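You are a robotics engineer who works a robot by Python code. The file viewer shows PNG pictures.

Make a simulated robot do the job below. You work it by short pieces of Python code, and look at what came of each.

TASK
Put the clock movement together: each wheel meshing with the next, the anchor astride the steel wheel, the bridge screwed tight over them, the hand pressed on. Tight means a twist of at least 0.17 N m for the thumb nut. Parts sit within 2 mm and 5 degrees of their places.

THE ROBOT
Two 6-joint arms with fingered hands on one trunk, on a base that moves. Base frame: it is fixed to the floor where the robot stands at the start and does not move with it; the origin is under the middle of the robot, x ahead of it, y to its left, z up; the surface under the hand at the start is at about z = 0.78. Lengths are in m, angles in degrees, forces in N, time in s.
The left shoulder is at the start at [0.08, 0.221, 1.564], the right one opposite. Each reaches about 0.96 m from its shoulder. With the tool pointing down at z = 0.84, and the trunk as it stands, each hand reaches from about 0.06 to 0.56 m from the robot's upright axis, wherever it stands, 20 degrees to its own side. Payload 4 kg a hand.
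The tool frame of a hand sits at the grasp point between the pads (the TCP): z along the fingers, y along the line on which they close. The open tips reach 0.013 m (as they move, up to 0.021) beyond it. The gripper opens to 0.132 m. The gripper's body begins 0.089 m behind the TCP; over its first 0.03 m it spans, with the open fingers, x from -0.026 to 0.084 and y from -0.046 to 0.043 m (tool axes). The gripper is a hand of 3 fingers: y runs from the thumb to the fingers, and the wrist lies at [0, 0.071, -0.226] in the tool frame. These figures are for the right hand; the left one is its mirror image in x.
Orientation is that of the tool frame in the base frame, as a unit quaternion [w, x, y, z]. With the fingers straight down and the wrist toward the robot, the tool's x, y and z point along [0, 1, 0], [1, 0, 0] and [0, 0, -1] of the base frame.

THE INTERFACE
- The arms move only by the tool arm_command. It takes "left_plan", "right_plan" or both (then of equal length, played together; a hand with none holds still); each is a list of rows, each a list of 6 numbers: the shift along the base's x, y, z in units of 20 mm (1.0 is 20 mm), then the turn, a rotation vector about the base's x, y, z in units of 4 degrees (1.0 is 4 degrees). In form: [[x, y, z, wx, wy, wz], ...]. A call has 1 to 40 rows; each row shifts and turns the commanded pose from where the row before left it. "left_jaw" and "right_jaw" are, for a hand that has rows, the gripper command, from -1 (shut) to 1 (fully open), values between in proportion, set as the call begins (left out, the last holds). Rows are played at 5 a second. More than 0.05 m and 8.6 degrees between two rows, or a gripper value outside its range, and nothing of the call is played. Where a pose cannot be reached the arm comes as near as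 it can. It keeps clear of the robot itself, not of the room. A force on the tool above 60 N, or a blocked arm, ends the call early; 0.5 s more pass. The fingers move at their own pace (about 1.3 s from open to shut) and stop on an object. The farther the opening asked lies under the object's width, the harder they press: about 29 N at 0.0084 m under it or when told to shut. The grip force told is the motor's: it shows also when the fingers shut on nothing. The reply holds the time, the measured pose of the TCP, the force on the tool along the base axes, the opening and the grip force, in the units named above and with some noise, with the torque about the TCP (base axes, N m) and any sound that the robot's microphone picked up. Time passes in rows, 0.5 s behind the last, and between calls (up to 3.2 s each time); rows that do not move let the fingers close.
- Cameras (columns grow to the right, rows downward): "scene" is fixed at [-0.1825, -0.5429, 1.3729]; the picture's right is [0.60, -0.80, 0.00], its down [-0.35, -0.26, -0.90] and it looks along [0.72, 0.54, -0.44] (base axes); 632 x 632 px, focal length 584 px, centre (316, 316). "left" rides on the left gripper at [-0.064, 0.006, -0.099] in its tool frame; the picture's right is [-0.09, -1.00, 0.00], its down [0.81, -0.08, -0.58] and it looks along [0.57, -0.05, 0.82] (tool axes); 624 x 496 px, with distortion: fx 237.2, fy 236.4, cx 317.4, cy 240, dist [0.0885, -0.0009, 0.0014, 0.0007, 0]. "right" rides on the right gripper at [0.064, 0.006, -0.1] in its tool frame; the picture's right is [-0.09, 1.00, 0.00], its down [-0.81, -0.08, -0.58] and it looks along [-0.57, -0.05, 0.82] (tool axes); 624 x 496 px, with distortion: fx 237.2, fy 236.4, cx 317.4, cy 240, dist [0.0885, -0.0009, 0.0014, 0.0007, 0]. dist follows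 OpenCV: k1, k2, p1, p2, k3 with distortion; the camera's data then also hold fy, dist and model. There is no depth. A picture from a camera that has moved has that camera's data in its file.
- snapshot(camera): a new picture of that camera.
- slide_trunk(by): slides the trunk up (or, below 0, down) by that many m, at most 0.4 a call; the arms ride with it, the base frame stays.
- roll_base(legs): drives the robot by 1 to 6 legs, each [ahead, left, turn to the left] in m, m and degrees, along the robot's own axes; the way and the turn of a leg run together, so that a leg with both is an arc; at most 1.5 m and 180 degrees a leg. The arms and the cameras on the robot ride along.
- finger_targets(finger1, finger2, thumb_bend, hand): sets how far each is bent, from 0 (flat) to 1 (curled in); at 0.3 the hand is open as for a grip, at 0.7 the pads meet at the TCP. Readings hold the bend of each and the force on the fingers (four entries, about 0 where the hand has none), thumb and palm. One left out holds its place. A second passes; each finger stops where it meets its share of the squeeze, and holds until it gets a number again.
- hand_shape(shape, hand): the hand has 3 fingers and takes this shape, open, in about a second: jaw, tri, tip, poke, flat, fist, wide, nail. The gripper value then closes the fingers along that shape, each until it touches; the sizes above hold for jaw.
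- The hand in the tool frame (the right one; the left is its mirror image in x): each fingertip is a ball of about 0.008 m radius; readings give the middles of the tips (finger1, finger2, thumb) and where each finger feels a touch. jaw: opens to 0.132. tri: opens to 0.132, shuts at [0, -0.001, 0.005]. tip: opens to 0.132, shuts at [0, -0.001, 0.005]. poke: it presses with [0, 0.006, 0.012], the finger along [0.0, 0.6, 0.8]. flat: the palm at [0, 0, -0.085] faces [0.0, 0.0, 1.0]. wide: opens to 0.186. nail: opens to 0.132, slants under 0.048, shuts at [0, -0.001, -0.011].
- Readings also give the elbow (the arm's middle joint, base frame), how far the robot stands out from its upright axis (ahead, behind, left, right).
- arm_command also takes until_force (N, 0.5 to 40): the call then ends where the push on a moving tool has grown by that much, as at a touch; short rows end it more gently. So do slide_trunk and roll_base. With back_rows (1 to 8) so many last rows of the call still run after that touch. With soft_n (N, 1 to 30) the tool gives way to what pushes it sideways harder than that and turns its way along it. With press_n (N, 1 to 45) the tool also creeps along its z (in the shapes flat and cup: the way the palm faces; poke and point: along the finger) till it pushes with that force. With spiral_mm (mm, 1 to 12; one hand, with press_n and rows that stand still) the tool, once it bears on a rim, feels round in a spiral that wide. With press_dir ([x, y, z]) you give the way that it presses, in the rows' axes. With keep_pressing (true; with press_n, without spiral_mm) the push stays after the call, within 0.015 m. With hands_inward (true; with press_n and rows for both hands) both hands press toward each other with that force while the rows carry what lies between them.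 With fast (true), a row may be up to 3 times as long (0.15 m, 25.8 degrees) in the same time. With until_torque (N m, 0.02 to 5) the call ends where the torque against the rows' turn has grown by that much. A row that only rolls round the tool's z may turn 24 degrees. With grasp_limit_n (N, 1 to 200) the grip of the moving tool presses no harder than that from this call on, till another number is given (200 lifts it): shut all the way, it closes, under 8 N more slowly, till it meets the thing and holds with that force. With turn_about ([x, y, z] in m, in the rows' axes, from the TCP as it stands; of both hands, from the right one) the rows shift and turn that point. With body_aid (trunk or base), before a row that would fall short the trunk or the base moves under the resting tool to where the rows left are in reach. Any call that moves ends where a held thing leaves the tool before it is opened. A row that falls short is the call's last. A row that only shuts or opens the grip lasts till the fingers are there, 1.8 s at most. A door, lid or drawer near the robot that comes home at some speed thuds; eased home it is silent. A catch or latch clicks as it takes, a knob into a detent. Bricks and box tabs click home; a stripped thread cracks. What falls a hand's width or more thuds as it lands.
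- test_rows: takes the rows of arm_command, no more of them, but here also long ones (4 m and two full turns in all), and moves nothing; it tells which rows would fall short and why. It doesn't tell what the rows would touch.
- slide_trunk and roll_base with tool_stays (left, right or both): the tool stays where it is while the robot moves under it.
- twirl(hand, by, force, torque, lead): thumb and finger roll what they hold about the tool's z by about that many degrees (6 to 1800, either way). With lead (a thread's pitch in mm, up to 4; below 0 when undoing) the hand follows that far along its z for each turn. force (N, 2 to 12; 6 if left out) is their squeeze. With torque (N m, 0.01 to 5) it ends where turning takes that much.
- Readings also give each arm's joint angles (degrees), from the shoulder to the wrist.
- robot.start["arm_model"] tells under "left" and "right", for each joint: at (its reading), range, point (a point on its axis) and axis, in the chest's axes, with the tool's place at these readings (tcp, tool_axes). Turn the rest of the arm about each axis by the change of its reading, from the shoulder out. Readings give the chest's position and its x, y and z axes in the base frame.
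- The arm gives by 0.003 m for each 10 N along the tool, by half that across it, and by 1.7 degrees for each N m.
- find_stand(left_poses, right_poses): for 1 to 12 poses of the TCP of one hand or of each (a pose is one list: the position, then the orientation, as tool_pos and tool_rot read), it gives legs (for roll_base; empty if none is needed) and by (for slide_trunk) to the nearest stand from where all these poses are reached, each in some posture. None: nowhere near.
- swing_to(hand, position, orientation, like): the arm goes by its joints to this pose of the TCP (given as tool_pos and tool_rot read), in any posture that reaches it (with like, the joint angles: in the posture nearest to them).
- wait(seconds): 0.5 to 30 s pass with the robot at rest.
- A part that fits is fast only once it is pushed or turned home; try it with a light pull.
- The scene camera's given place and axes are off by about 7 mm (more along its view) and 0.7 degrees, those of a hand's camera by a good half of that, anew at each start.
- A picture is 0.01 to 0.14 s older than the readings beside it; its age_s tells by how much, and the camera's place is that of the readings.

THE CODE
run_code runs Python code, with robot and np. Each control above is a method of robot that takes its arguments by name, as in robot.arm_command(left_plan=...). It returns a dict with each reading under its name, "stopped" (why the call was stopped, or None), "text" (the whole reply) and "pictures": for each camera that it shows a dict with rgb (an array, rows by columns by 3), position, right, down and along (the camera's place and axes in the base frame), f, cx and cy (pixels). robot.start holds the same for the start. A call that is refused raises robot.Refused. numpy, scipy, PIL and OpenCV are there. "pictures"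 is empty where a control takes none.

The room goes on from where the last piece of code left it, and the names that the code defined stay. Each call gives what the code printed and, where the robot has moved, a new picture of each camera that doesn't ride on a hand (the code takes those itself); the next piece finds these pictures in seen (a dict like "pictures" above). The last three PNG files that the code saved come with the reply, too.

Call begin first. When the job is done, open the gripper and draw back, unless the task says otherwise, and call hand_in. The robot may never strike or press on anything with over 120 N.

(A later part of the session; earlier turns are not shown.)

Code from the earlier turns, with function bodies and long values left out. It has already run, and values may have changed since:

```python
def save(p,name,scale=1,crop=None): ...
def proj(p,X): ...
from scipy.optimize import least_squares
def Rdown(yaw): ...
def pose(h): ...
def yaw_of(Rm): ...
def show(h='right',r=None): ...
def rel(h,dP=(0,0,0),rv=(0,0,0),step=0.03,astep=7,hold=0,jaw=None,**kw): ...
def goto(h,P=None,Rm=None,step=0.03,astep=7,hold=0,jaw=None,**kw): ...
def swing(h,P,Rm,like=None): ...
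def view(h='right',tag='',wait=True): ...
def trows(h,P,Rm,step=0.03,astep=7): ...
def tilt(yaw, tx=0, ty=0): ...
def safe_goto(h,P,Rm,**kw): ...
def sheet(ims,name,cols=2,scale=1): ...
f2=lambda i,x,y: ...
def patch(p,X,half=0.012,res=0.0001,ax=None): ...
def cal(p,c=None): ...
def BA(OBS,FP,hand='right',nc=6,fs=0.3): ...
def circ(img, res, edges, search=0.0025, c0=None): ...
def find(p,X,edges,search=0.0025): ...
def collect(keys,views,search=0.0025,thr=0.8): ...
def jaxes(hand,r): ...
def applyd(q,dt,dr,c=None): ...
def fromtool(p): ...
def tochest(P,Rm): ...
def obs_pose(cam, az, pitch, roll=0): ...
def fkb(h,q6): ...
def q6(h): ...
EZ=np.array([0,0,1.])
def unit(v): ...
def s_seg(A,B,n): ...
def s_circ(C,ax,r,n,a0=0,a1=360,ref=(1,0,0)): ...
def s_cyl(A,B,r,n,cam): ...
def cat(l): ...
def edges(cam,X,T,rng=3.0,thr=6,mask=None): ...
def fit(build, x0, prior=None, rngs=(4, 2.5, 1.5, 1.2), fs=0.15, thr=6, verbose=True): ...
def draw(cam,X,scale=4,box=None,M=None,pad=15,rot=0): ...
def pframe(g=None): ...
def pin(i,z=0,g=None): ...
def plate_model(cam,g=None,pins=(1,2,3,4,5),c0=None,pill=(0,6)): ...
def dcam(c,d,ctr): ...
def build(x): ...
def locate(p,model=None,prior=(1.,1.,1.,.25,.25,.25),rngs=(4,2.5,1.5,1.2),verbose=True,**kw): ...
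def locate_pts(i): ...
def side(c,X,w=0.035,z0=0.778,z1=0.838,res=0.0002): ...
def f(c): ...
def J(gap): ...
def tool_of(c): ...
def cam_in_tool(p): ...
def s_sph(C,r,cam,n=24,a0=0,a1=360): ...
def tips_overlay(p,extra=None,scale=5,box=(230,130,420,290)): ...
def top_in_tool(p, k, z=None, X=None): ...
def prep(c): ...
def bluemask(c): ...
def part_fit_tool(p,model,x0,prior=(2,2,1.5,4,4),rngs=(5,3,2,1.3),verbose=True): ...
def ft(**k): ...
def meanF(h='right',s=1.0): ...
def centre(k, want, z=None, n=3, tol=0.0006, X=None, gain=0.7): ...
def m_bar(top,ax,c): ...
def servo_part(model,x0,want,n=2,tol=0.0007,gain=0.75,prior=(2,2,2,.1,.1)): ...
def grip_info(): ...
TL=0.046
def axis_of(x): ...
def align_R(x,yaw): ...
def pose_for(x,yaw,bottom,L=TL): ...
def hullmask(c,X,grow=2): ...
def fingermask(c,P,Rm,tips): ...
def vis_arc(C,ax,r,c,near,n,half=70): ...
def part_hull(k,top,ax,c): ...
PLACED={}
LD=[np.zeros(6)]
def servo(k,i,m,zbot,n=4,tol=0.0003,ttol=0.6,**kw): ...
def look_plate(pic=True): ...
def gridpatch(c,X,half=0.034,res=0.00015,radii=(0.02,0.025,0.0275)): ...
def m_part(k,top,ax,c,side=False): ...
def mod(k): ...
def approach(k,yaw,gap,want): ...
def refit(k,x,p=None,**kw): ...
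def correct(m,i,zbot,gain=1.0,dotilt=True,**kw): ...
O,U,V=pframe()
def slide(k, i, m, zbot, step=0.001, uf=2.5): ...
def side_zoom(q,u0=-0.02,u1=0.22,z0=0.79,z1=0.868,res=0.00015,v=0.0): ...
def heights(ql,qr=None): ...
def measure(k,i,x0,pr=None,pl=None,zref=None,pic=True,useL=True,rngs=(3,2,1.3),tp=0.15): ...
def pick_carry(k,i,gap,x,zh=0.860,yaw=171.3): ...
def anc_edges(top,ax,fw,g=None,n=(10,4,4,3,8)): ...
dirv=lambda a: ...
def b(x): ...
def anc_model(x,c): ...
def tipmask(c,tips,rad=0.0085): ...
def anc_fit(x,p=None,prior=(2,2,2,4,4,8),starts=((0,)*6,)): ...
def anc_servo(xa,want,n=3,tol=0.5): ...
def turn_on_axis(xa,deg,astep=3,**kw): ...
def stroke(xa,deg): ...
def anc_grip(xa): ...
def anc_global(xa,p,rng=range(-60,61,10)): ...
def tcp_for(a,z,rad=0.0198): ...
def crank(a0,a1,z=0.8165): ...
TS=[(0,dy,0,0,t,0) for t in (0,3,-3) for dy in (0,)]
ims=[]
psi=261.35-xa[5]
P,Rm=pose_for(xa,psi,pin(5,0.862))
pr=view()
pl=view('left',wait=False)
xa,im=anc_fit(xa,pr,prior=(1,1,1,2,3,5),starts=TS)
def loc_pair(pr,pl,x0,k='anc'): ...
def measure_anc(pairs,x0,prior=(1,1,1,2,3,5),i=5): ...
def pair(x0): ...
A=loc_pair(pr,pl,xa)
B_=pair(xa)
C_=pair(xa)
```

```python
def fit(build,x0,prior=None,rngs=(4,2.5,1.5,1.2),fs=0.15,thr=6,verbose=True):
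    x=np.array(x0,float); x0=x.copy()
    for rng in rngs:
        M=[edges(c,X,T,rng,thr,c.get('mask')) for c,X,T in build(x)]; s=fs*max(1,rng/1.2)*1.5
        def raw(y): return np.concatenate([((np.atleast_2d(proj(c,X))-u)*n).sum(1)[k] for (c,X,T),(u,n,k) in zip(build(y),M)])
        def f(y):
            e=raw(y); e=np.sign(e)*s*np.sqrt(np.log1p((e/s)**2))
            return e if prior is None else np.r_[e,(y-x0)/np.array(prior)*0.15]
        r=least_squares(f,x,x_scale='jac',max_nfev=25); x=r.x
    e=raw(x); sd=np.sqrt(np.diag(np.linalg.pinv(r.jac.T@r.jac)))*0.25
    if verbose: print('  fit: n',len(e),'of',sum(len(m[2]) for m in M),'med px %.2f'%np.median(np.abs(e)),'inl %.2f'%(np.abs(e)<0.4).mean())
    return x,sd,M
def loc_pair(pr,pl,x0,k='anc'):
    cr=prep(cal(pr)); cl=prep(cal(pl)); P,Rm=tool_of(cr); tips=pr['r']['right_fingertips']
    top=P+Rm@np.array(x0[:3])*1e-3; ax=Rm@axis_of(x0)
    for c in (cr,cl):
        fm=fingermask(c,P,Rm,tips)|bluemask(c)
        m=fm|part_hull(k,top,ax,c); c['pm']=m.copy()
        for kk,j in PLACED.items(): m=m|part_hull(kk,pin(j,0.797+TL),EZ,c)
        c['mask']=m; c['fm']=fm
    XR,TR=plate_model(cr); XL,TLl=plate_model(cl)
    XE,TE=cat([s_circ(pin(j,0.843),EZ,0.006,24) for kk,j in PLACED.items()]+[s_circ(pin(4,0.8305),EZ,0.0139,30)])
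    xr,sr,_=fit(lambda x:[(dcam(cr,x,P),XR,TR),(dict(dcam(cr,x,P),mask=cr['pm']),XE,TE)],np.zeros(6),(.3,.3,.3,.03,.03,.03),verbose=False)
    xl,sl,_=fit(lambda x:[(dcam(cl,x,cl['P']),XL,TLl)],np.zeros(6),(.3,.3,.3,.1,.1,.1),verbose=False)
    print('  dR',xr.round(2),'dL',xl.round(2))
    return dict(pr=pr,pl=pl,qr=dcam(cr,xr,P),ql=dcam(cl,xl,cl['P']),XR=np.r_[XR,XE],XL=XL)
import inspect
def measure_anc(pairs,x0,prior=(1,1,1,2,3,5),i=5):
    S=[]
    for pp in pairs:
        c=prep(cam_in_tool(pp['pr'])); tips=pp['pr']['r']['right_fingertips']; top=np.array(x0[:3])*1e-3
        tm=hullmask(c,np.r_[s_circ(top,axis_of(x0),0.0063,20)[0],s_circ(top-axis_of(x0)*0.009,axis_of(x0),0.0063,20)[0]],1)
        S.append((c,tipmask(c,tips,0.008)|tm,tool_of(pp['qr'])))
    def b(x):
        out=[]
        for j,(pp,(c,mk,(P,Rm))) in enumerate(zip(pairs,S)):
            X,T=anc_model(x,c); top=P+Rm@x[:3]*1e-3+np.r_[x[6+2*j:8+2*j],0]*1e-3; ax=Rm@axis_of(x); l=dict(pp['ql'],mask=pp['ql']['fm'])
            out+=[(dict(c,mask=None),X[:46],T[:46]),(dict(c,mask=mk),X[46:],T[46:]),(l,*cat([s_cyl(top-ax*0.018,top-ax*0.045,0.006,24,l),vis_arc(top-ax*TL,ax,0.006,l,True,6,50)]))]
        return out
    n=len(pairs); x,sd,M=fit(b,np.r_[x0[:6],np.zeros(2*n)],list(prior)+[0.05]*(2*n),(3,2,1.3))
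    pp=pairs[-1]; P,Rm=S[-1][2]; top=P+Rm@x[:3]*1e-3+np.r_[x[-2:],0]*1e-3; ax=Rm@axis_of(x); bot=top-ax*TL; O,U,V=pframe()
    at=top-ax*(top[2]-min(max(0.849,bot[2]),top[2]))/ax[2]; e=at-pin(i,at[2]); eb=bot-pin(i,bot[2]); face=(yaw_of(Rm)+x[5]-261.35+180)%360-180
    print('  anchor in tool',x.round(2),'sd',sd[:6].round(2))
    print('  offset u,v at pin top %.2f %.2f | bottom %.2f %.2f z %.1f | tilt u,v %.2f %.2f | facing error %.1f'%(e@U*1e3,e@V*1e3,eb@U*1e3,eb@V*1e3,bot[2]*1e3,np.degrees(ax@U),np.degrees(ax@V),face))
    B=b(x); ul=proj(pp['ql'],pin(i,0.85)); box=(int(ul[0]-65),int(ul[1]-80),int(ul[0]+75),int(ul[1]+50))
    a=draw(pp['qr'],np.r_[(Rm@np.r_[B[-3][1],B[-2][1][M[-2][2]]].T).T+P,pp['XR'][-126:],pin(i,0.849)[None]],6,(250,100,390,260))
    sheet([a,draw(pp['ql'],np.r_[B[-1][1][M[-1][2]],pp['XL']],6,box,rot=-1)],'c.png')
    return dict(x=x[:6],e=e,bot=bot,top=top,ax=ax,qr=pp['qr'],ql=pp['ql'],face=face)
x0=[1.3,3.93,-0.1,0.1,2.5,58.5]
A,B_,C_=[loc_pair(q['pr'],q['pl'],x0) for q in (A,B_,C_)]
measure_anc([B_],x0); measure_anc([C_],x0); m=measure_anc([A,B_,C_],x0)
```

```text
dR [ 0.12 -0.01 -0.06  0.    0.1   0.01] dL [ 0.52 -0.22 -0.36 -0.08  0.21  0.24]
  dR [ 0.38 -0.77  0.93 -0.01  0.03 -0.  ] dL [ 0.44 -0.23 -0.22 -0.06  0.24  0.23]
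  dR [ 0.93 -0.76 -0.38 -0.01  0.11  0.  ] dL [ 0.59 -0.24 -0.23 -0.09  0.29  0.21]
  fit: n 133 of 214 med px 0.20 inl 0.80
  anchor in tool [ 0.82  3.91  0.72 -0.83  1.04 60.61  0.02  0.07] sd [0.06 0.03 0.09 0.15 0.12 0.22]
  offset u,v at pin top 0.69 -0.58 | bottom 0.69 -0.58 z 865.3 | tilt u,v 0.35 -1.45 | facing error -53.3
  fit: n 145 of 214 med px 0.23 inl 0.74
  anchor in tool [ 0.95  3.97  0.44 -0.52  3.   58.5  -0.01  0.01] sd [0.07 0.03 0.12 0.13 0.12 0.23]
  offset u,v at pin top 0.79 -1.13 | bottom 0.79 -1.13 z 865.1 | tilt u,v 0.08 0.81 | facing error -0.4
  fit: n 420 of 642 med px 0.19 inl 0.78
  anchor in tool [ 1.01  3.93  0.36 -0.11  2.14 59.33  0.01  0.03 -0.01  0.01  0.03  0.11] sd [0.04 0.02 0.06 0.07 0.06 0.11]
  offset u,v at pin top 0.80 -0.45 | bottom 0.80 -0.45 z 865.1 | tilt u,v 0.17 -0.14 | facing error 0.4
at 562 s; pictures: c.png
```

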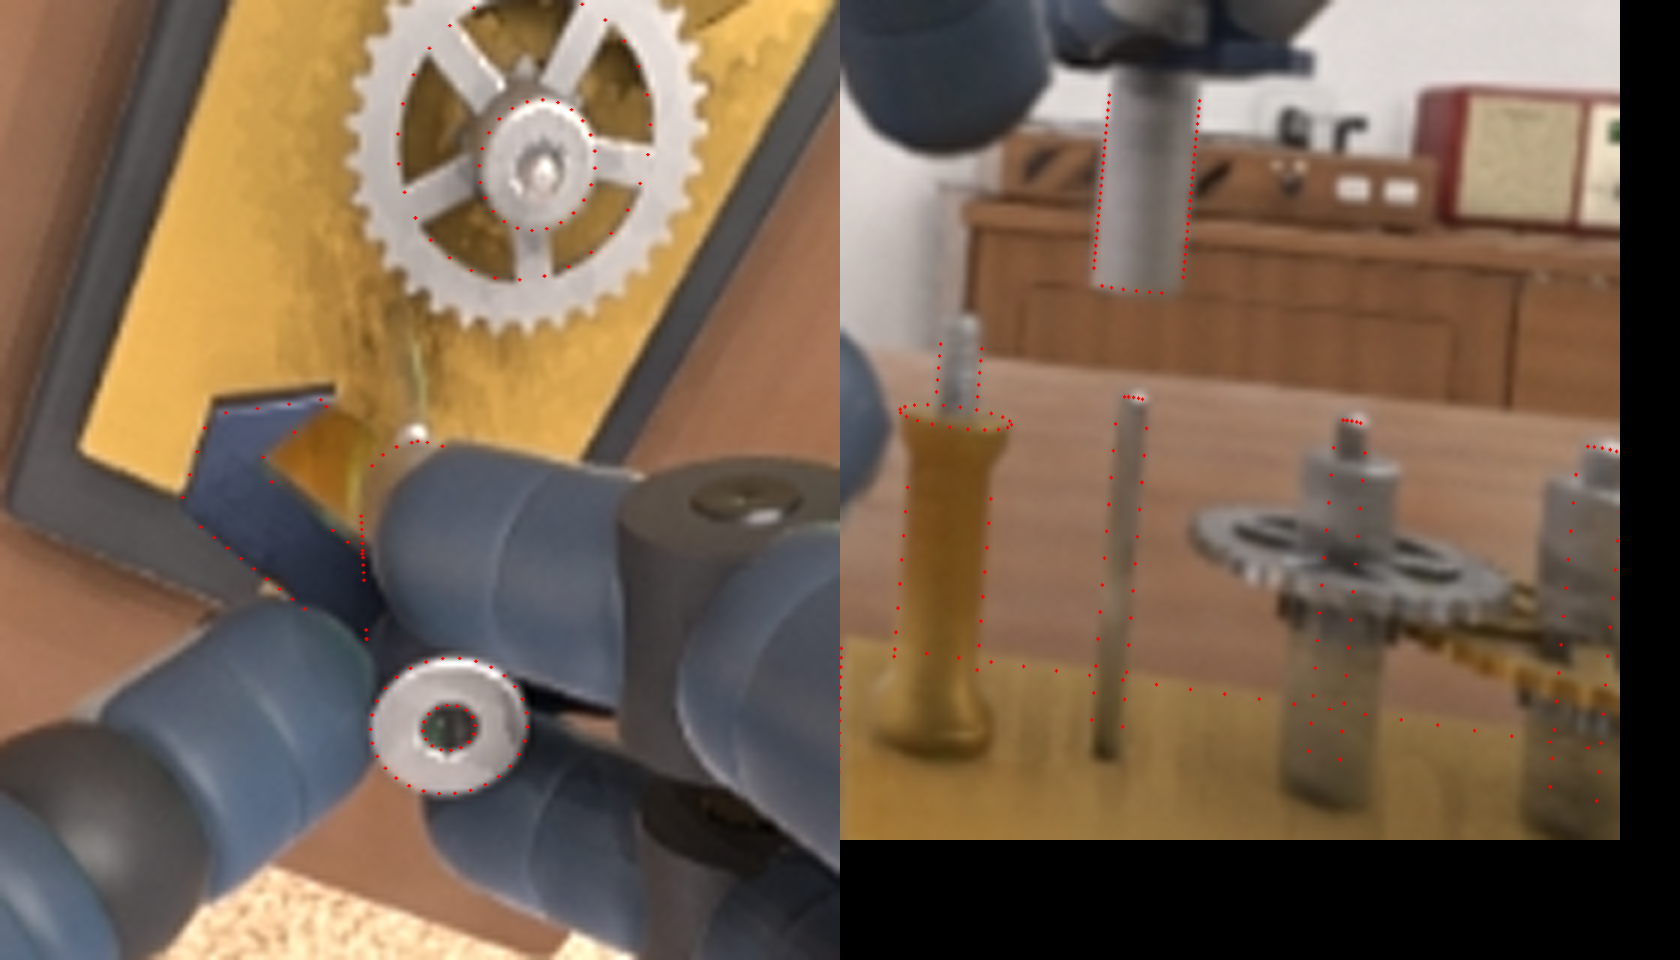

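```python
m=measure_anc([C_],x0)
def anc_meas(m): 
    x=m['x']; return measure_anc([pair(x)],x)
for it in range(6):
    correct(m,5,0.8515,1.0 if it==0 else 0.8,dotilt=np.degrees(np.linalg.norm(m['ax'][:2]))>1.5); m=anc_meas(m)
    if np.linalg.norm(m['e'][:2])<0.0003: break
grip_info()
```

```text
fit: n 145 of 214 med px 0.23 inl 0.74
  anchor in tool [ 0.95  3.97  0.44 -0.52  3.   58.5  -0.01  0.01] sd [0.07 0.03 0.12 0.13 0.12 0.23]
  offset u,v at pin top 0.79 -1.13 | bottom 0.79 -1.13 z 865.1 | tilt u,v 0.08 0.81 | facing error -0.4
  dR [ 0.31 -0.15  0.56  0.    0.12  0.01] dL [ 0.66 -0.2  -0.29 -0.1   0.31  0.2 ]
  fit: n 143 of 214 med px 0.18 inl 0.84
  anchor in tool [ 1.11  3.96  0.18 -0.27  2.89 58.23  0.03  0.11] sd [0.05 0.03 0.09 0.12 0.1  0.18]
  offset u,v at pin top -0.47 0.10 | bottom -0.47 0.10 z 851.4 | tilt u,v -0.09 0.59 | facing error -0.7
  dR [ 0.29 -0.15  0.65  0.01  0.13  0.02] dL [ 0.62 -0.23 -0.23 -0.08  0.3   0.2 ]
  fit: n 144 of 214 med px 0.17 inl 0.83
  anchor in tool [ 1.09  3.96  0.21 -0.12  2.84 58.25  0.01  0.07] sd [0.05 0.03 0.09 0.12 0.11 0.19]
  offset u,v at pin top -0.42 0.23 | bottom -0.42 0.23 z 851.5 | tilt u,v -0.19 0.47 | facing error -0.7
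  dR [ 0.09 -0.47  0.06 -0.    0.12  0.02] dL [ 0.64 -0.21 -0.36 -0.09  0.23  0.21]
  fit: n 144 of 214 med px 0.18 inl 0.81
  anchor in tool [ 1.21  3.97 -0.01 -0.16  3.14 57.97  0.01  0.04] sd [0.06 0.03 0.1  0.12 0.12 0.18]
  offset u,v at pin top 0.39 -0.19 | bottom 0.39 -0.19 z 852.0 | tilt u,v -0.32 0.75 | facing error -0.9
  dR [ 0.03 -0.49  0.02  0.01  0.12  0.01] dL [ 0.65 -0.21 -0.21 -0.09  0.35  0.2 ]
  fit: n 141 of 214 med px 0.18 inl 0.83
  anchor in tool [ 1.19  3.97  0.01 -0.34  3.74 57.61 -0.01 -0.01] sd [0.06 0.03 0.1  0.14 0.13 0.19]
  offset u,v at pin top 0.49 -0.70 | bottom 0.49 -0.70 z 852.0 | tilt u,v -0.49 1.34 | facing error -1.3
  dR [ 0.58 -0.49  0.67 -0.01  0.09  0.03] dL [ 0.52 -0.23 -0.3  -0.08  0.25  0.22]
  fit: n 142 of 214 med px 0.16 inl 0.84
  anchor in tool [ 1.1   3.97  0.16 -0.5   3.49 57.86 -0.    0.02] sd [0.05 0.03 0.09 0.11 0.14 0.19]
  offset u,v at pin top -0.86 -0.01 | bottom -0.86 -0.01 z 851.4 | tilt u,v -0.18 1.21 | facing error -1.0
  dR [ 1.53 -0.71  0.88  0.    0.1   0.02] dL [ 0.69 -0.19 -0.37 -0.1   0.25  0.2 ]
  fit: n 144 of 214 med px 0.17 inl 0.83
  anchor in tool [ 1.11  3.96  0.15 -0.4   2.79 58.26  0.01  0.06] sd [0.05 0.03 0.09 0.12 0.12 0.19]
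  offset u,v at pin top -0.09 0.36 | bottom -0.09 0.36 z 851.4 | tilt u,v 0.17 0.52 | facing error -0.6
  gap 0.0004 grip 0.5 forces [1.6, 1.7, 0.2, 0.0, 0.8, 0.0] touch [[0.0054, 0.006, 0.0066], [-0.0062, 0.0068, 0.0072], [-0.0012, -0.0026, 0.004]] tips [[0.0118, 0.0073, 0.0056], [-0.0118, 0.009, 0.0058], [0.0002, -0.0102, 0.0039]] F [-0.34, -0.1, -0.47] None
at 568 s; pictures: scene, c.png
```

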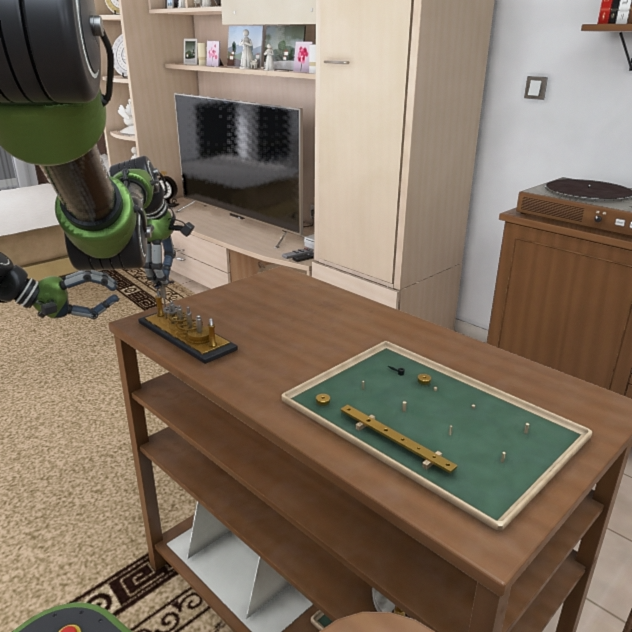

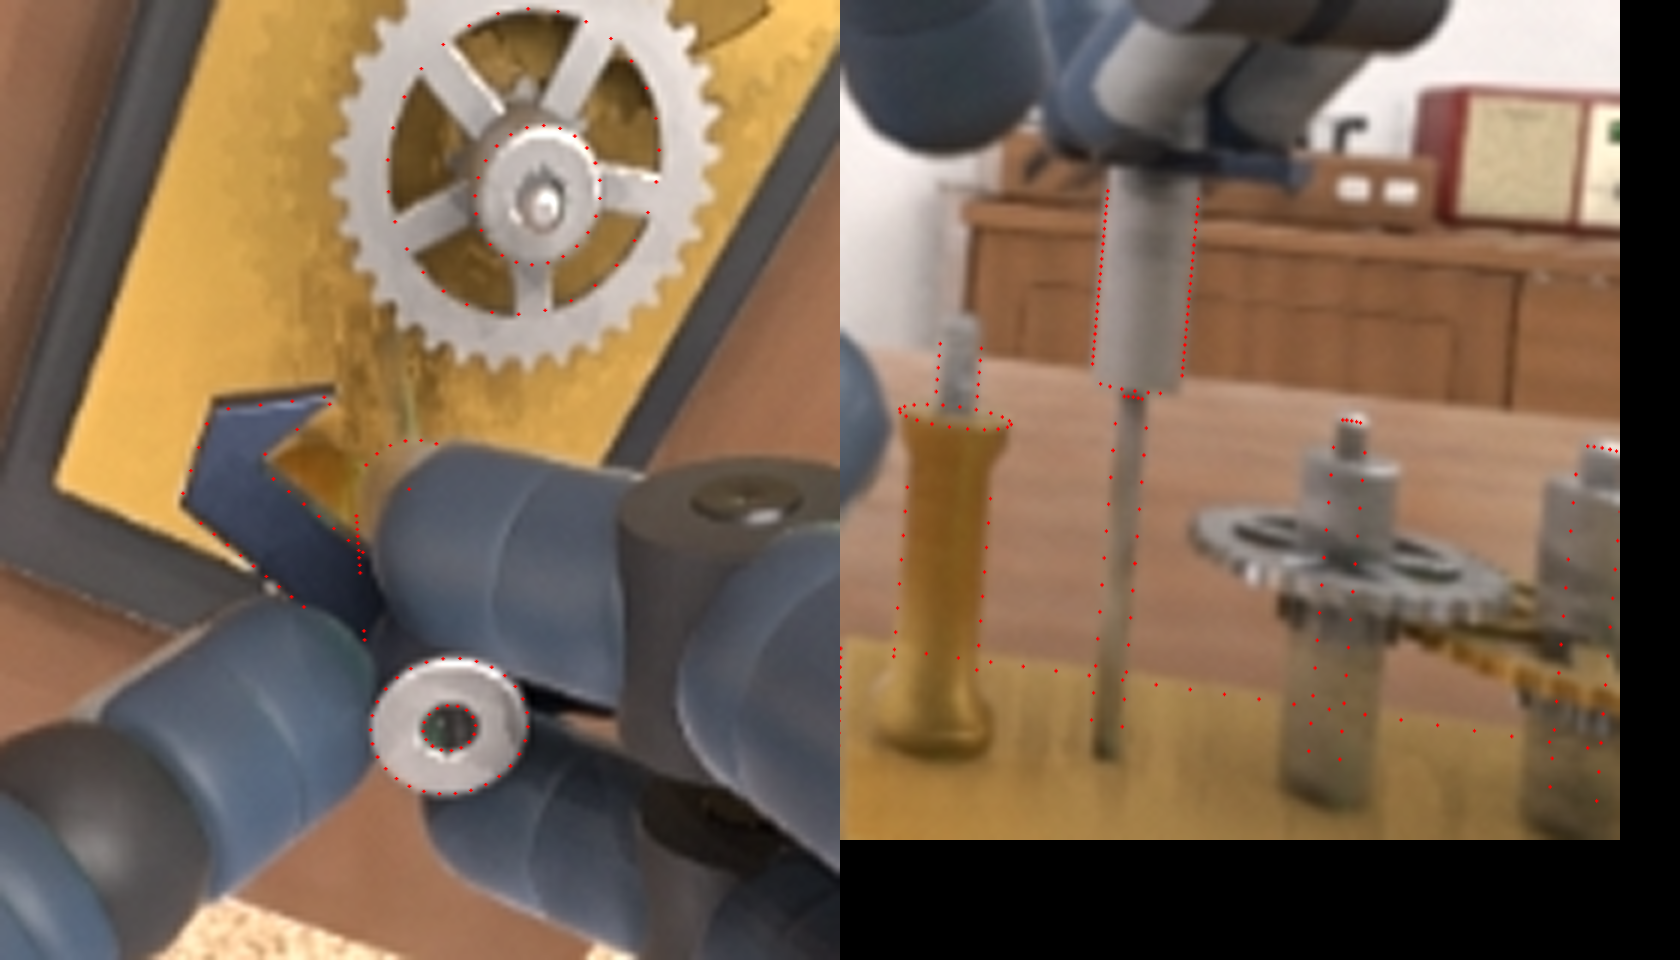

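```python
r=rel('right',[0,0,-0.006],step=0.0006,until_force=1.8); print(r['stopped'],meanF()); grip_info(); m=anc_meas(m)
```

```text
None [ 0.02 -0.04 -0.32]
  gap 0.0004 grip 1.4 forces [1.5, 1.8, 0.1, 0.1, 0.8, 0.0] touch [[0.0046, 0.0062, 0.0059], [-0.0055, 0.007, 0.0075], [-0.0011, -0.0022, 0.0056]] tips [[0.0118, 0.0073, 0.0056], [-0.0118, 0.009, 0.0058], [0.0002, -0.0102, 0.0039]] F [0.02, -0.04, -0.32] None
  dR [ 0.56 -1.19  0.62 -0.01  0.1  -0.01] dL [ 0.66 -0.23 -0.34 -0.11  0.3   0.2 ]
  fit: n 142 of 214 med px 0.18 inl 0.85
  anchor in tool [ 1.02  4.06  0.27 -0.55  3.96 58.06  0.02  0.08] sd [0.05 0.03 0.09 0.11 0.11 0.19]
  offset u,v at pin top 0.29 0.06 | bottom 0.32 -0.03 z 845.8 | tilt u,v -0.44 1.68 | facing error -0.8
at 572 s; pictures: scene, c.png
```

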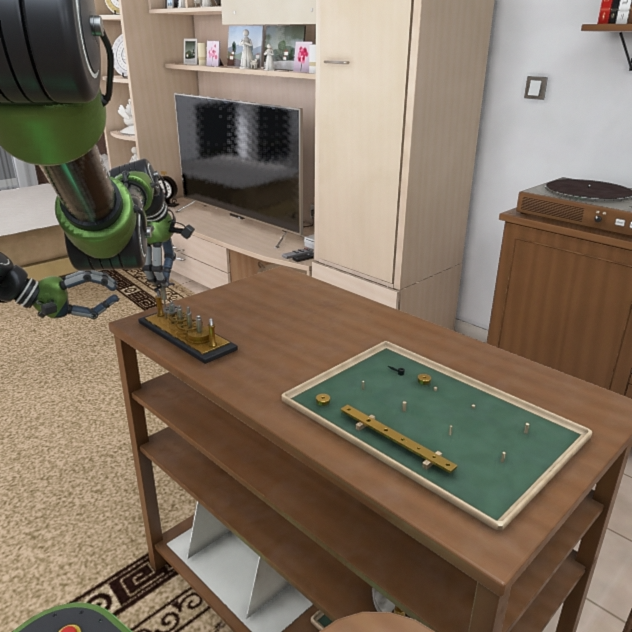

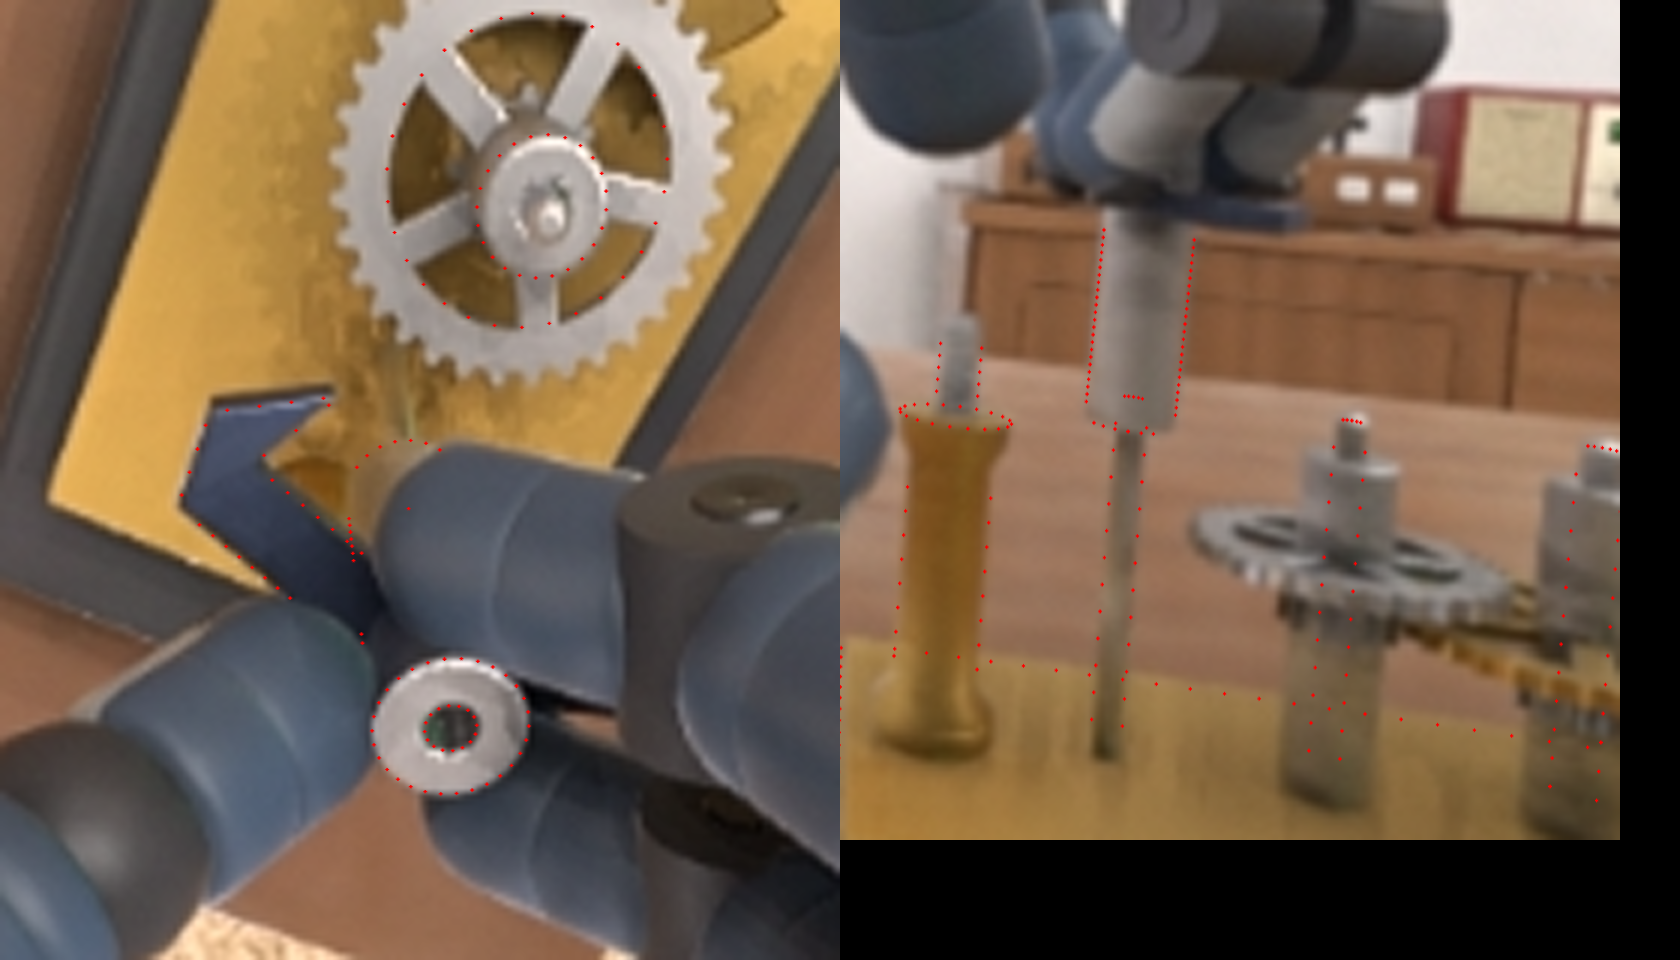

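```python
def slide_a(m,zbot,step=0.001,uf=1.8,turn=True):
    g=m['top']-m['ax']*0.005; e=g-pin(5,g[2]); P,Rm=tool_of(m['qr'])
    r=rel('right',np.r_[-0.8*e[:2],zbot-m['bot'][2]],rv=[0,0,-m['face'] if turn and abs(m['face'])>0.5 else 0],step=step,until_force=uf,turn_about=(g-P).tolist()); F=meanF(); print(' stop:',r['stopped'],'F',F,'P',pose('right')[0]); grip_info()
    x=m['x'].copy(); return measure_anc([pair(x)],x),r['stopped']
for z in (0.836,0.822,0.810,0.803):
    m,st=slide_a(m,z)
    if st or abs(m['bot'][2]-z)>0.002: break
```

```text
stop: None F [ 0.09 -0.31 -0.36] P [0.5666 0.4279 0.8807]
  gap 0.0004 grip 0.9 forces [1.5, 1.7, 0.0, 0.0, 0.8, 0.0] touch [[0.0054, 0.0063, 0.006], [-0.0055, 0.0063, 0.0061], [-0.0013, -0.002, 0.0037]] tips [[0.0118, 0.0073, 0.0056], [-0.0118, 0.009, 0.0058], [0.0002, -0.0102, 0.0039]] F [0.09, -0.31, -0.36] None
  dR [ 0.51 -0.31  0.03 -0.01  0.1   0.01] dL [ 0.67 -0.21 -0.38 -0.11  0.25  0.18]
  fit: n 140 of 214 med px 0.20 inl 0.84
  anchor in tool [ 0.96  3.98  0.35 -1.28  3.54 57.54  0.01  0.05] sd [0.06 0.03 0.09 0.12 0.13 0.2 ]
  offset u,v at pin top 0.32 -0.29 | bottom 0.26 -0.67 z 835.6 | tilt u,v 0.27 1.66 | facing error -0.8
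 stop: None F [ 0.21  0.18 -0.38] P [0.566  0.4274 0.8672]
  gap 0.0004 grip 0.1 forces [1.6, 2.0, 0.0, 0.0, 0.9, 0.0] touch [[0.0048, 0.0061, 0.0054], [-0.0064, 0.0067, 0.0074], [-0.0015, -0.0019, 0.0044]] tips [[0.0118, 0.0073, 0.0056], [-0.0118, 0.009, 0.0058], [0.0002, -0.0102, 0.0039]] F [0.21, 0.18, -0.38] None
  dR [ 0.62 -0.3  -0.31  0.02  0.08  0.05] dL [ 0.71 -0.25 -0.35 -0.12  0.33  0.21]
  fit: n 141 of 214 med px 0.20 inl 0.83
  anchor in tool [ 0.83  3.91  0.7  -2.04  5.03 57.51 -0.    0.02] sd [0.06 0.03 0.09 0.15 0.14 0.19]
  offset u,v at pin top -0.35 -0.51 | bottom -0.43 -2.20 z 821.0 | tilt u,v 0.16 3.46 | facing error 0.2
 stop: None F [ 0.87 -1.17  0.09] P [0.567  0.4281 0.8572]
  gap 0.0003 grip 0.4 forces [2.2, 1.3, 0.0, 0.1, 1.2, 0.1] touch [[0.0053, 0.006, 0.0056], [-0.0065, 0.0058, 0.0079], [-0.0011, -0.0017, 0.004]] tips [[0.0118, 0.0073, 0.0056], [-0.0123, 0.0077, 0.0065], [0.0002, -0.0102, 0.0039]] F [0.87, -1.17, 0.09] None
  dR [ 0.46 -0.72  0.37  0.02  0.09 -0.01] dL [ 0.85 -0.15 -0.5  -0.14  0.22  0.13]
  fit: n 142 of 214 med px 0.14 inl 0.82
  anchor in tool [ 1.32  3.73  0.11 -0.89  2.63 57.07  0.02  0.05] sd [0.05 0.03 0.08 0.1  0.1  0.18]
  offset u,v at pin top 0.07 -0.11 | bottom -0.28 -0.63 z 811.2 | tilt u,v 0.53 0.80 | facing error -0.2
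 stop: None F [ 0.57 -0.04 -0.05] P [0.5664 0.4267 0.8477]
  gap 0.0003 grip 0.8 forces [1.8, 2.0, 0.1, 0.0, 1.1, 0.0] touch [[0.0048, 0.0062, 0.0058], [-0.0067, 0.007, 0.0077], [-0.0018, -0.0023, 0.0038]] tips [[0.0118, 0.0073, 0.0056], [-0.0123, 0.0077, 0.0065], [0.0002, -0.0102, 0.0039]] F [0.57, -0.04, -0.05] None
  dR [ 0.08 -1.42  0.18  0.06  0.06  0.07] dL [ 0.9  -0.24 -0.51 -0.15  0.28  0.14]
  fit: n 140 of 214 med px 0.21 inl 0.77
  anchor in tool [ 1.43  3.69 -0.14 -0.12  2.38 57.31 -0.01 -0.04] sd [0.05 0.04 0.09 0.13 0.1  0.18]
  offset u,v at pin top -0.41 -0.17 | bottom -0.44 -0.34 z 802.1 | tilt u,v 0.04 0.22 | facing error 0.0
at 589 s; pictures: scene, c.png
```

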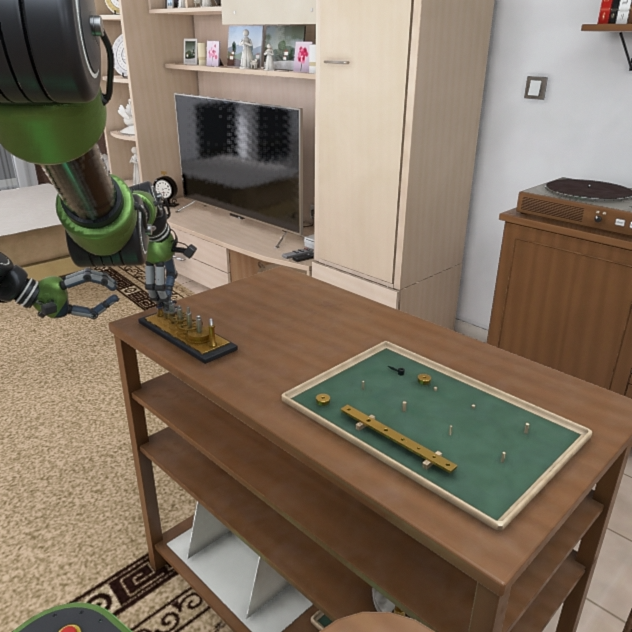

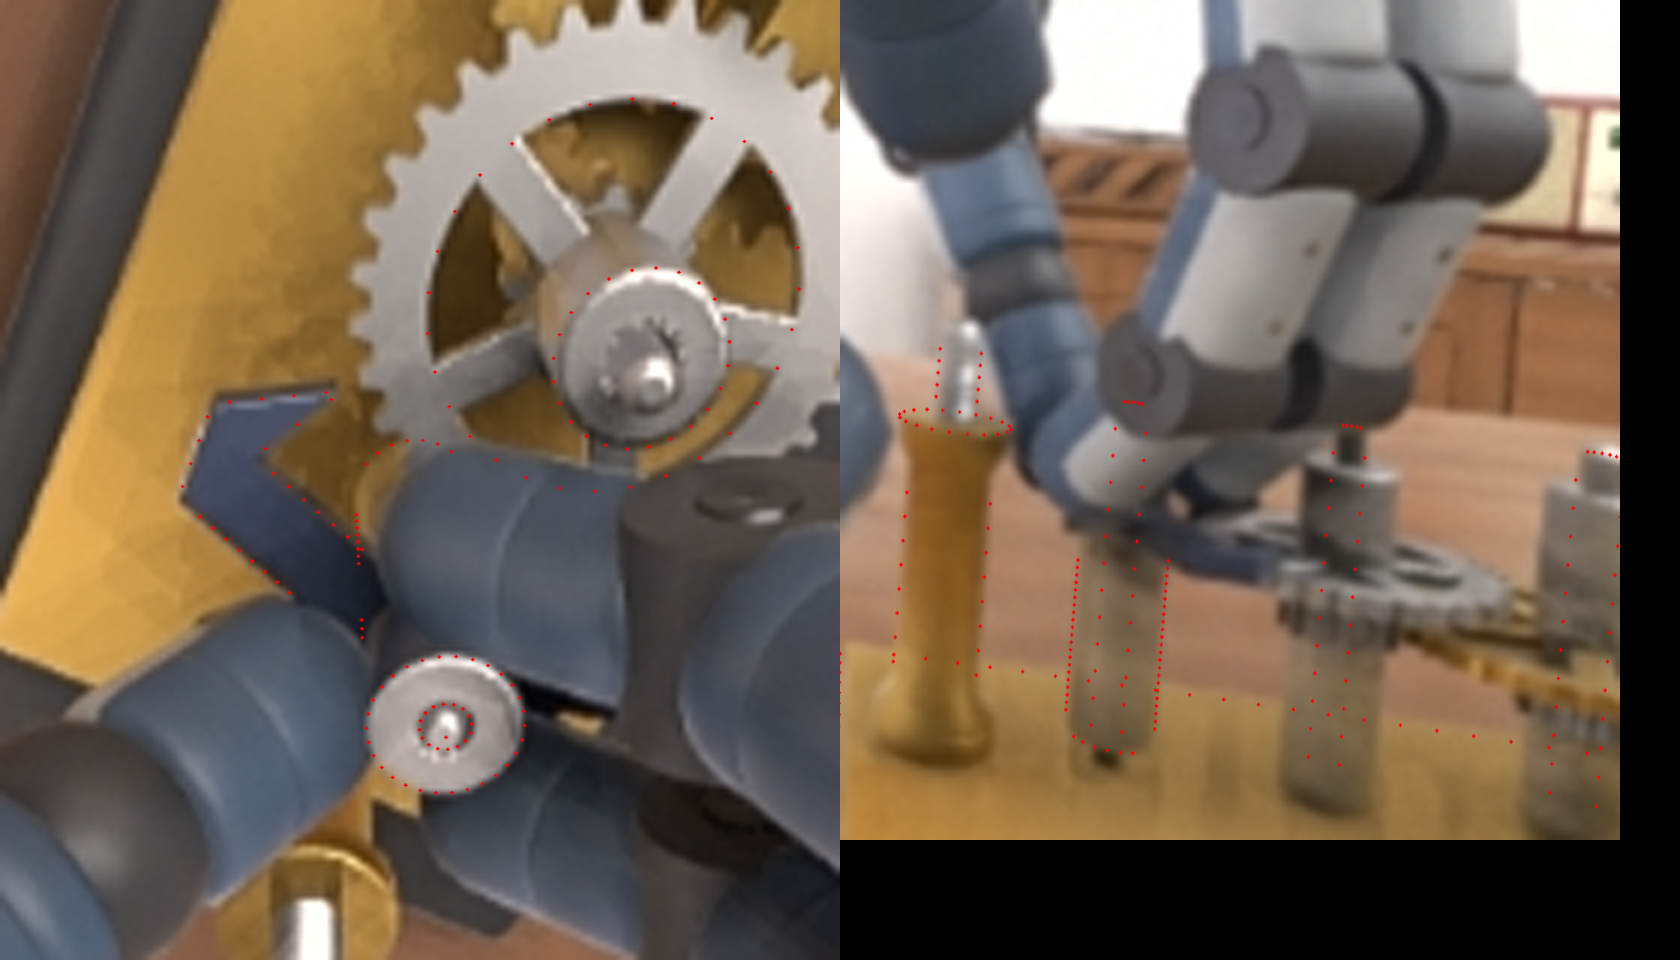

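```python
m,st=slide_a(m,0.7975,step=0.0003,uf=1.6,turn=False)
```

```text
stop: stopped in row 12 (right hand): the force on the tool changed by as much as was asked; the commanded pose now lies on the row's line, as far along as the tool got F [ 0.93 -0.9   0.63] P [0.567  0.4285 0.8456]
  gap 0.0003 grip 0.6 forces [2.8, 1.3, 0.0, 0.0, 1.3, 0.0] touch [[0.0066, 0.0056, 0.0083], [-0.0066, 0.0068, 0.0078], [-0.0011, -0.0031, 0.0032]] tips [[0.0118, 0.0073, 0.0056], [-0.0123, 0.0077, 0.0065], [0.0002, -0.0102, 0.0039]] F [0.93, -0.9, 0.63] None
  dR [ 0.42 -0.31  0.46  0.07  0.07  0.07] dL [ 0.73 -0.41 -0.28 -0.01  0.26  0.28]
  fit: n 138 of 214 med px 0.22 inl 0.78
  anchor in tool [ 1.38  3.41  0.41  0.41  2.76 56.77  0.01  0.01] sd [0.06 0.03 0.1  0.15 0.12 0.19]
  offset u,v at pin top -0.34 -0.03 | bottom 0.13 -0.13 z 799.9 | tilt u,v -0.59 0.12 | facing error -0.4
at 594 s; pictures: scene, c.png
```

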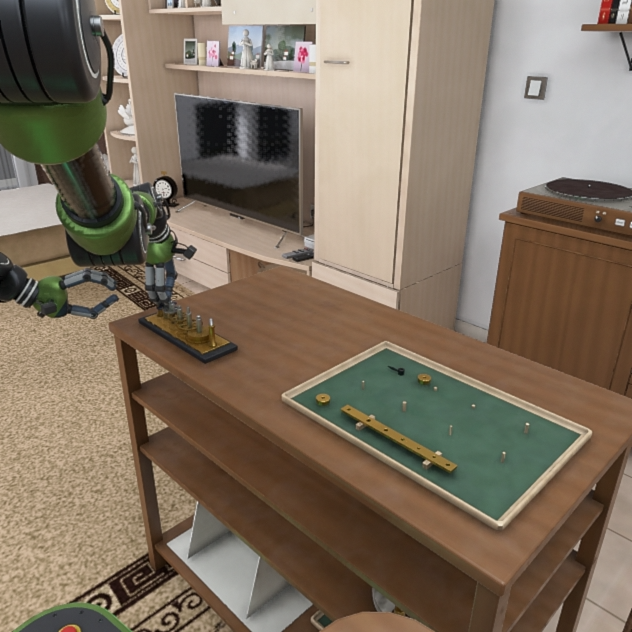

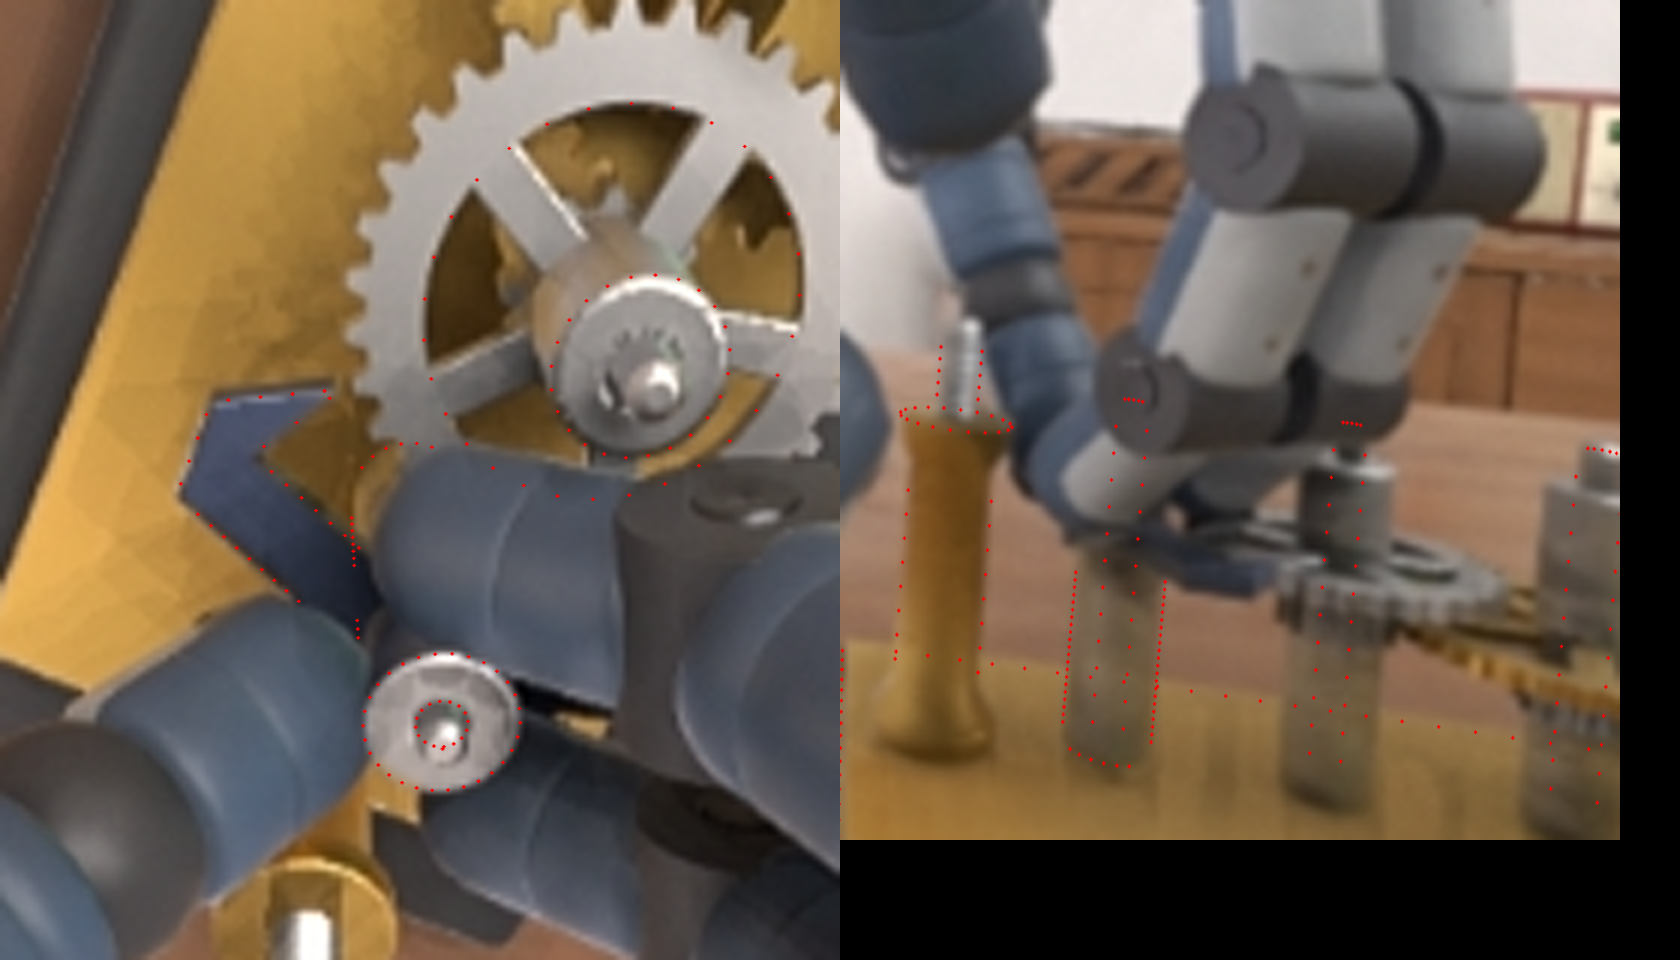

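```python
rel('right',[0.0005,-0.0005,0]); print(meanF()); grip_info()
rel('right',jaw=J(0.0095),hold=4); grip_info()
pp=pair(m['x']); x=m['x'].copy(); x[2]+=2.3; m2=measure_anc([pp],x)
```

```text
[ 0.17 -0.1  -0.3 ]
  gap 0.0 grip 0.5 forces [1.7, 2.0, 0.0, 0.0, 1.3, 0.0] touch [[0.0047, 0.006, 0.0065], [-0.0057, 0.0063, 0.0071], [-0.0013, -0.0022, 0.0053]] tips [[0.0118, 0.0073, 0.0056], [-0.0115, 0.0093, 0.0055], [0.0001, -0.0111, 0.0048]] F [0.17, -0.1, -0.3] None
  gap 0.0083 grip 0.0 forces [0.3, 0.0, 0.0, 0.1, 0.0, 0.0] touch None tips [[0.0128, 0.0135, 0.006], [-0.012, 0.0138, 0.0056], [-0.0001, -0.0151, 0.0052]] F [0.06, 0.19, 0.06] None
  dR [ 1.17 -1.59 -0.23 -0.   -0.02  0.07] dL [ 0.85 -0.56 -0.25  0.05  0.33  0.28]
  fit: n 157 of 214 med px 0.20 inl 0.73
  anchor in tool [ 1.34  3.42  2.77  0.85  1.36 57.64  0.    0.01] sd [0.06 0.03 0.1  0.19 0.1  0.15]
  offset u,v at pin top 0.15 -0.28 | bottom 0.36 0.73 z 797.9 | tilt u,v -0.26 -1.26 | facing error 0.3
at 597 s; pictures: scene, c.png
```

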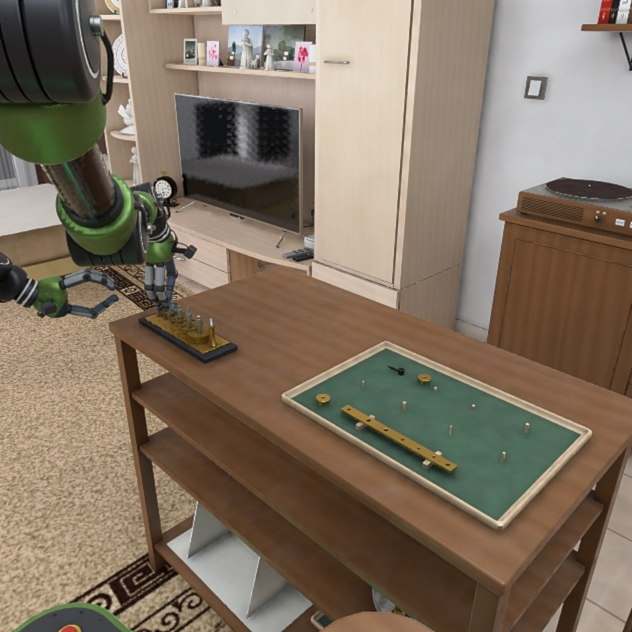

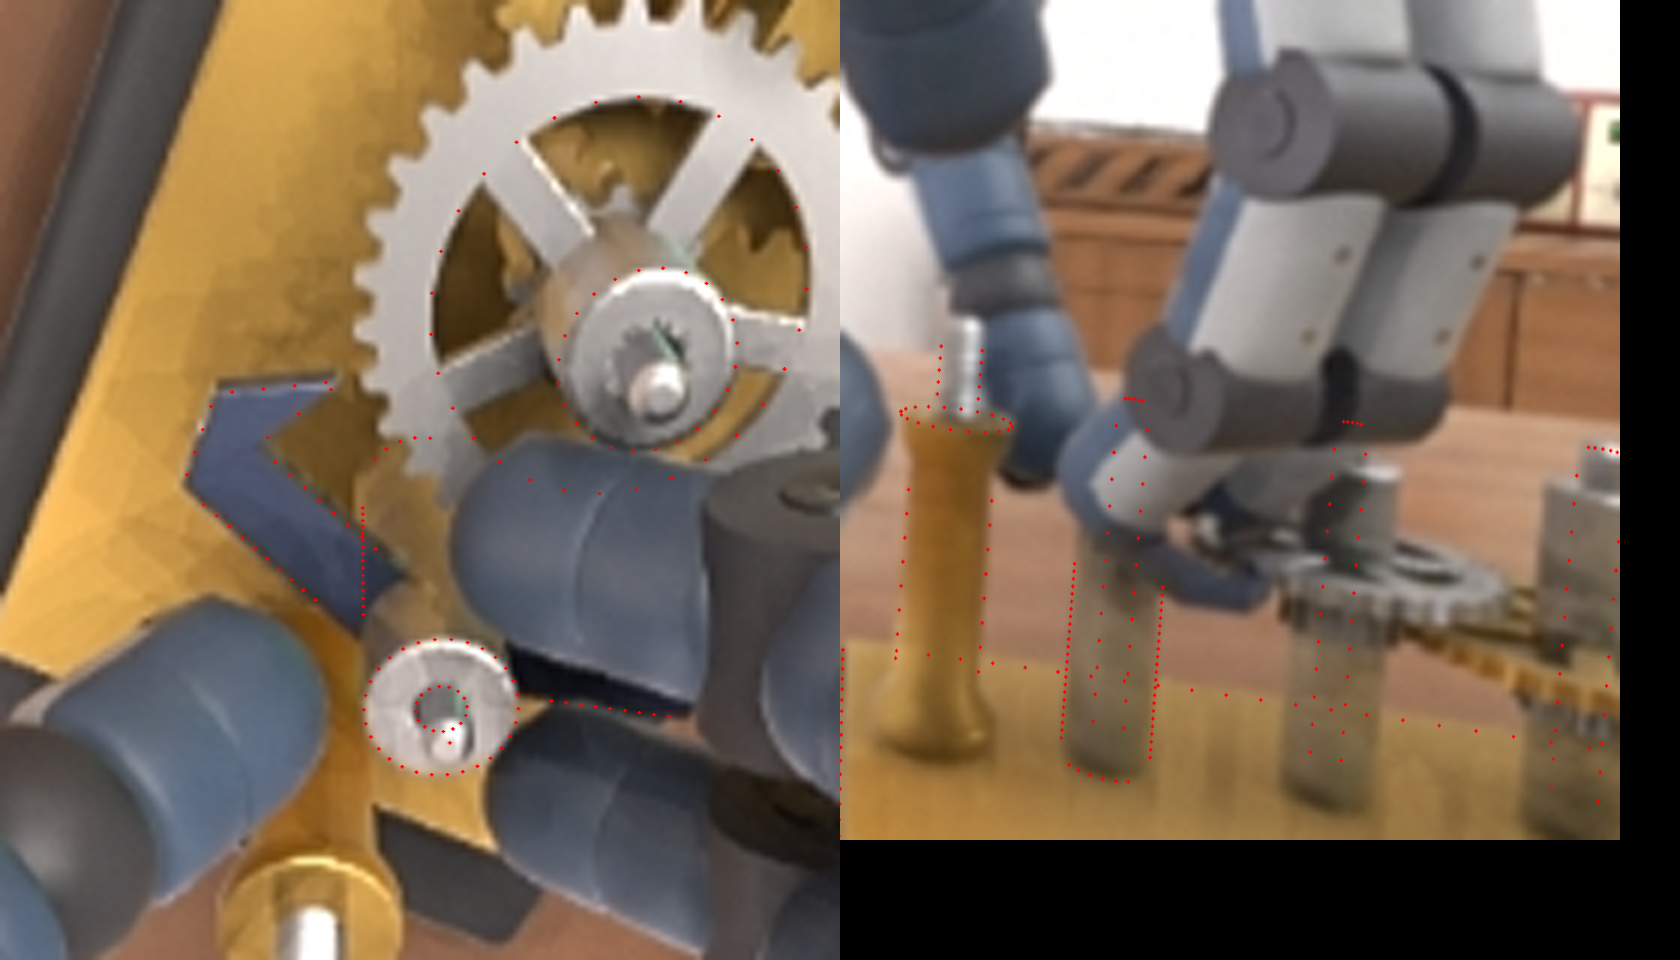

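```python
r=rel('right',[0,0,0.016],step=0.001,until_force=2); print(r['stopped'])
rel('right',[0,0,0.03],step=0.008); PLACED['anc']=5
goto('right',pin(5,0.895)+U*0.012,Rdown(171.3),jaw=J(0.08),hold=2)
def look_plate():
    pr=view(); pl=view('left',wait=False); out=[]
    for p in (pr,pl):
        c=prep(cal(p)); m=bluemask(c)
        for kk,j in PLACED.items(): m|=part_hull(kk,pin(j,0.797+TL),EZ,c)
        c['mask']=m; X,T=plate_model(c)
        x,sd,M=fit(lambda x:[(dcam(c,x,c['P']),X,T)],np.zeros(6),(.5,.5,.5,.05,.05,.05) if p is pr else (.4,.4,.4,.1,.1,.1)); q=dcam(c,x,c['P']); out.append(q)
        print(p['hand'],x.round(2))
    return out
def anchor_angle(qr):
    c=dict(qr,mask=None)
    x,sd,M=fit(lambda x:[(c,*anc_edges(pin(5,0.843)+np.r_[x[1:3],0]*1e-3,EZ,dirv(261.35+x[0])))],[0,0,0],[3,.3,.3],(3,2,1.2)); print('anchor angle',x.round(2)); return x
qr,ql=look_plate(); heights(ql,qr); x=anchor_angle(qr); save(side_zoom(ql),'d.png'); save(draw(qr,anc_edges(pin(5,0.843),EZ,dirv(261.35+x[0]))[0],5,(230,20,420,260)),'c.png')
```

```text
None
  fit: n 97 of 349 med px 0.17 inl 0.90
right [ 0.52 -0.2   1.04  0.02  0.1  -0.03]
  fit: n 115 of 349 med px 0.22 inl 0.68
left [ 0.2  -0.35 -0.13  0.08  0.09  0.23]
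bar tube top 843.00 +- 3.33
w2 tube top 843.11 +- 0.11
w3 tube top 841.55 +- 0.14
esc tube top 842.07 +- 0.14
anc tube top 844.37 +- 0.11
  fit: n 58 of 58 med px 0.24 inl 0.71
anchor angle [-0.59  0.16  0.42]
at 604 s; pictures: scene, d.png, c.png
```

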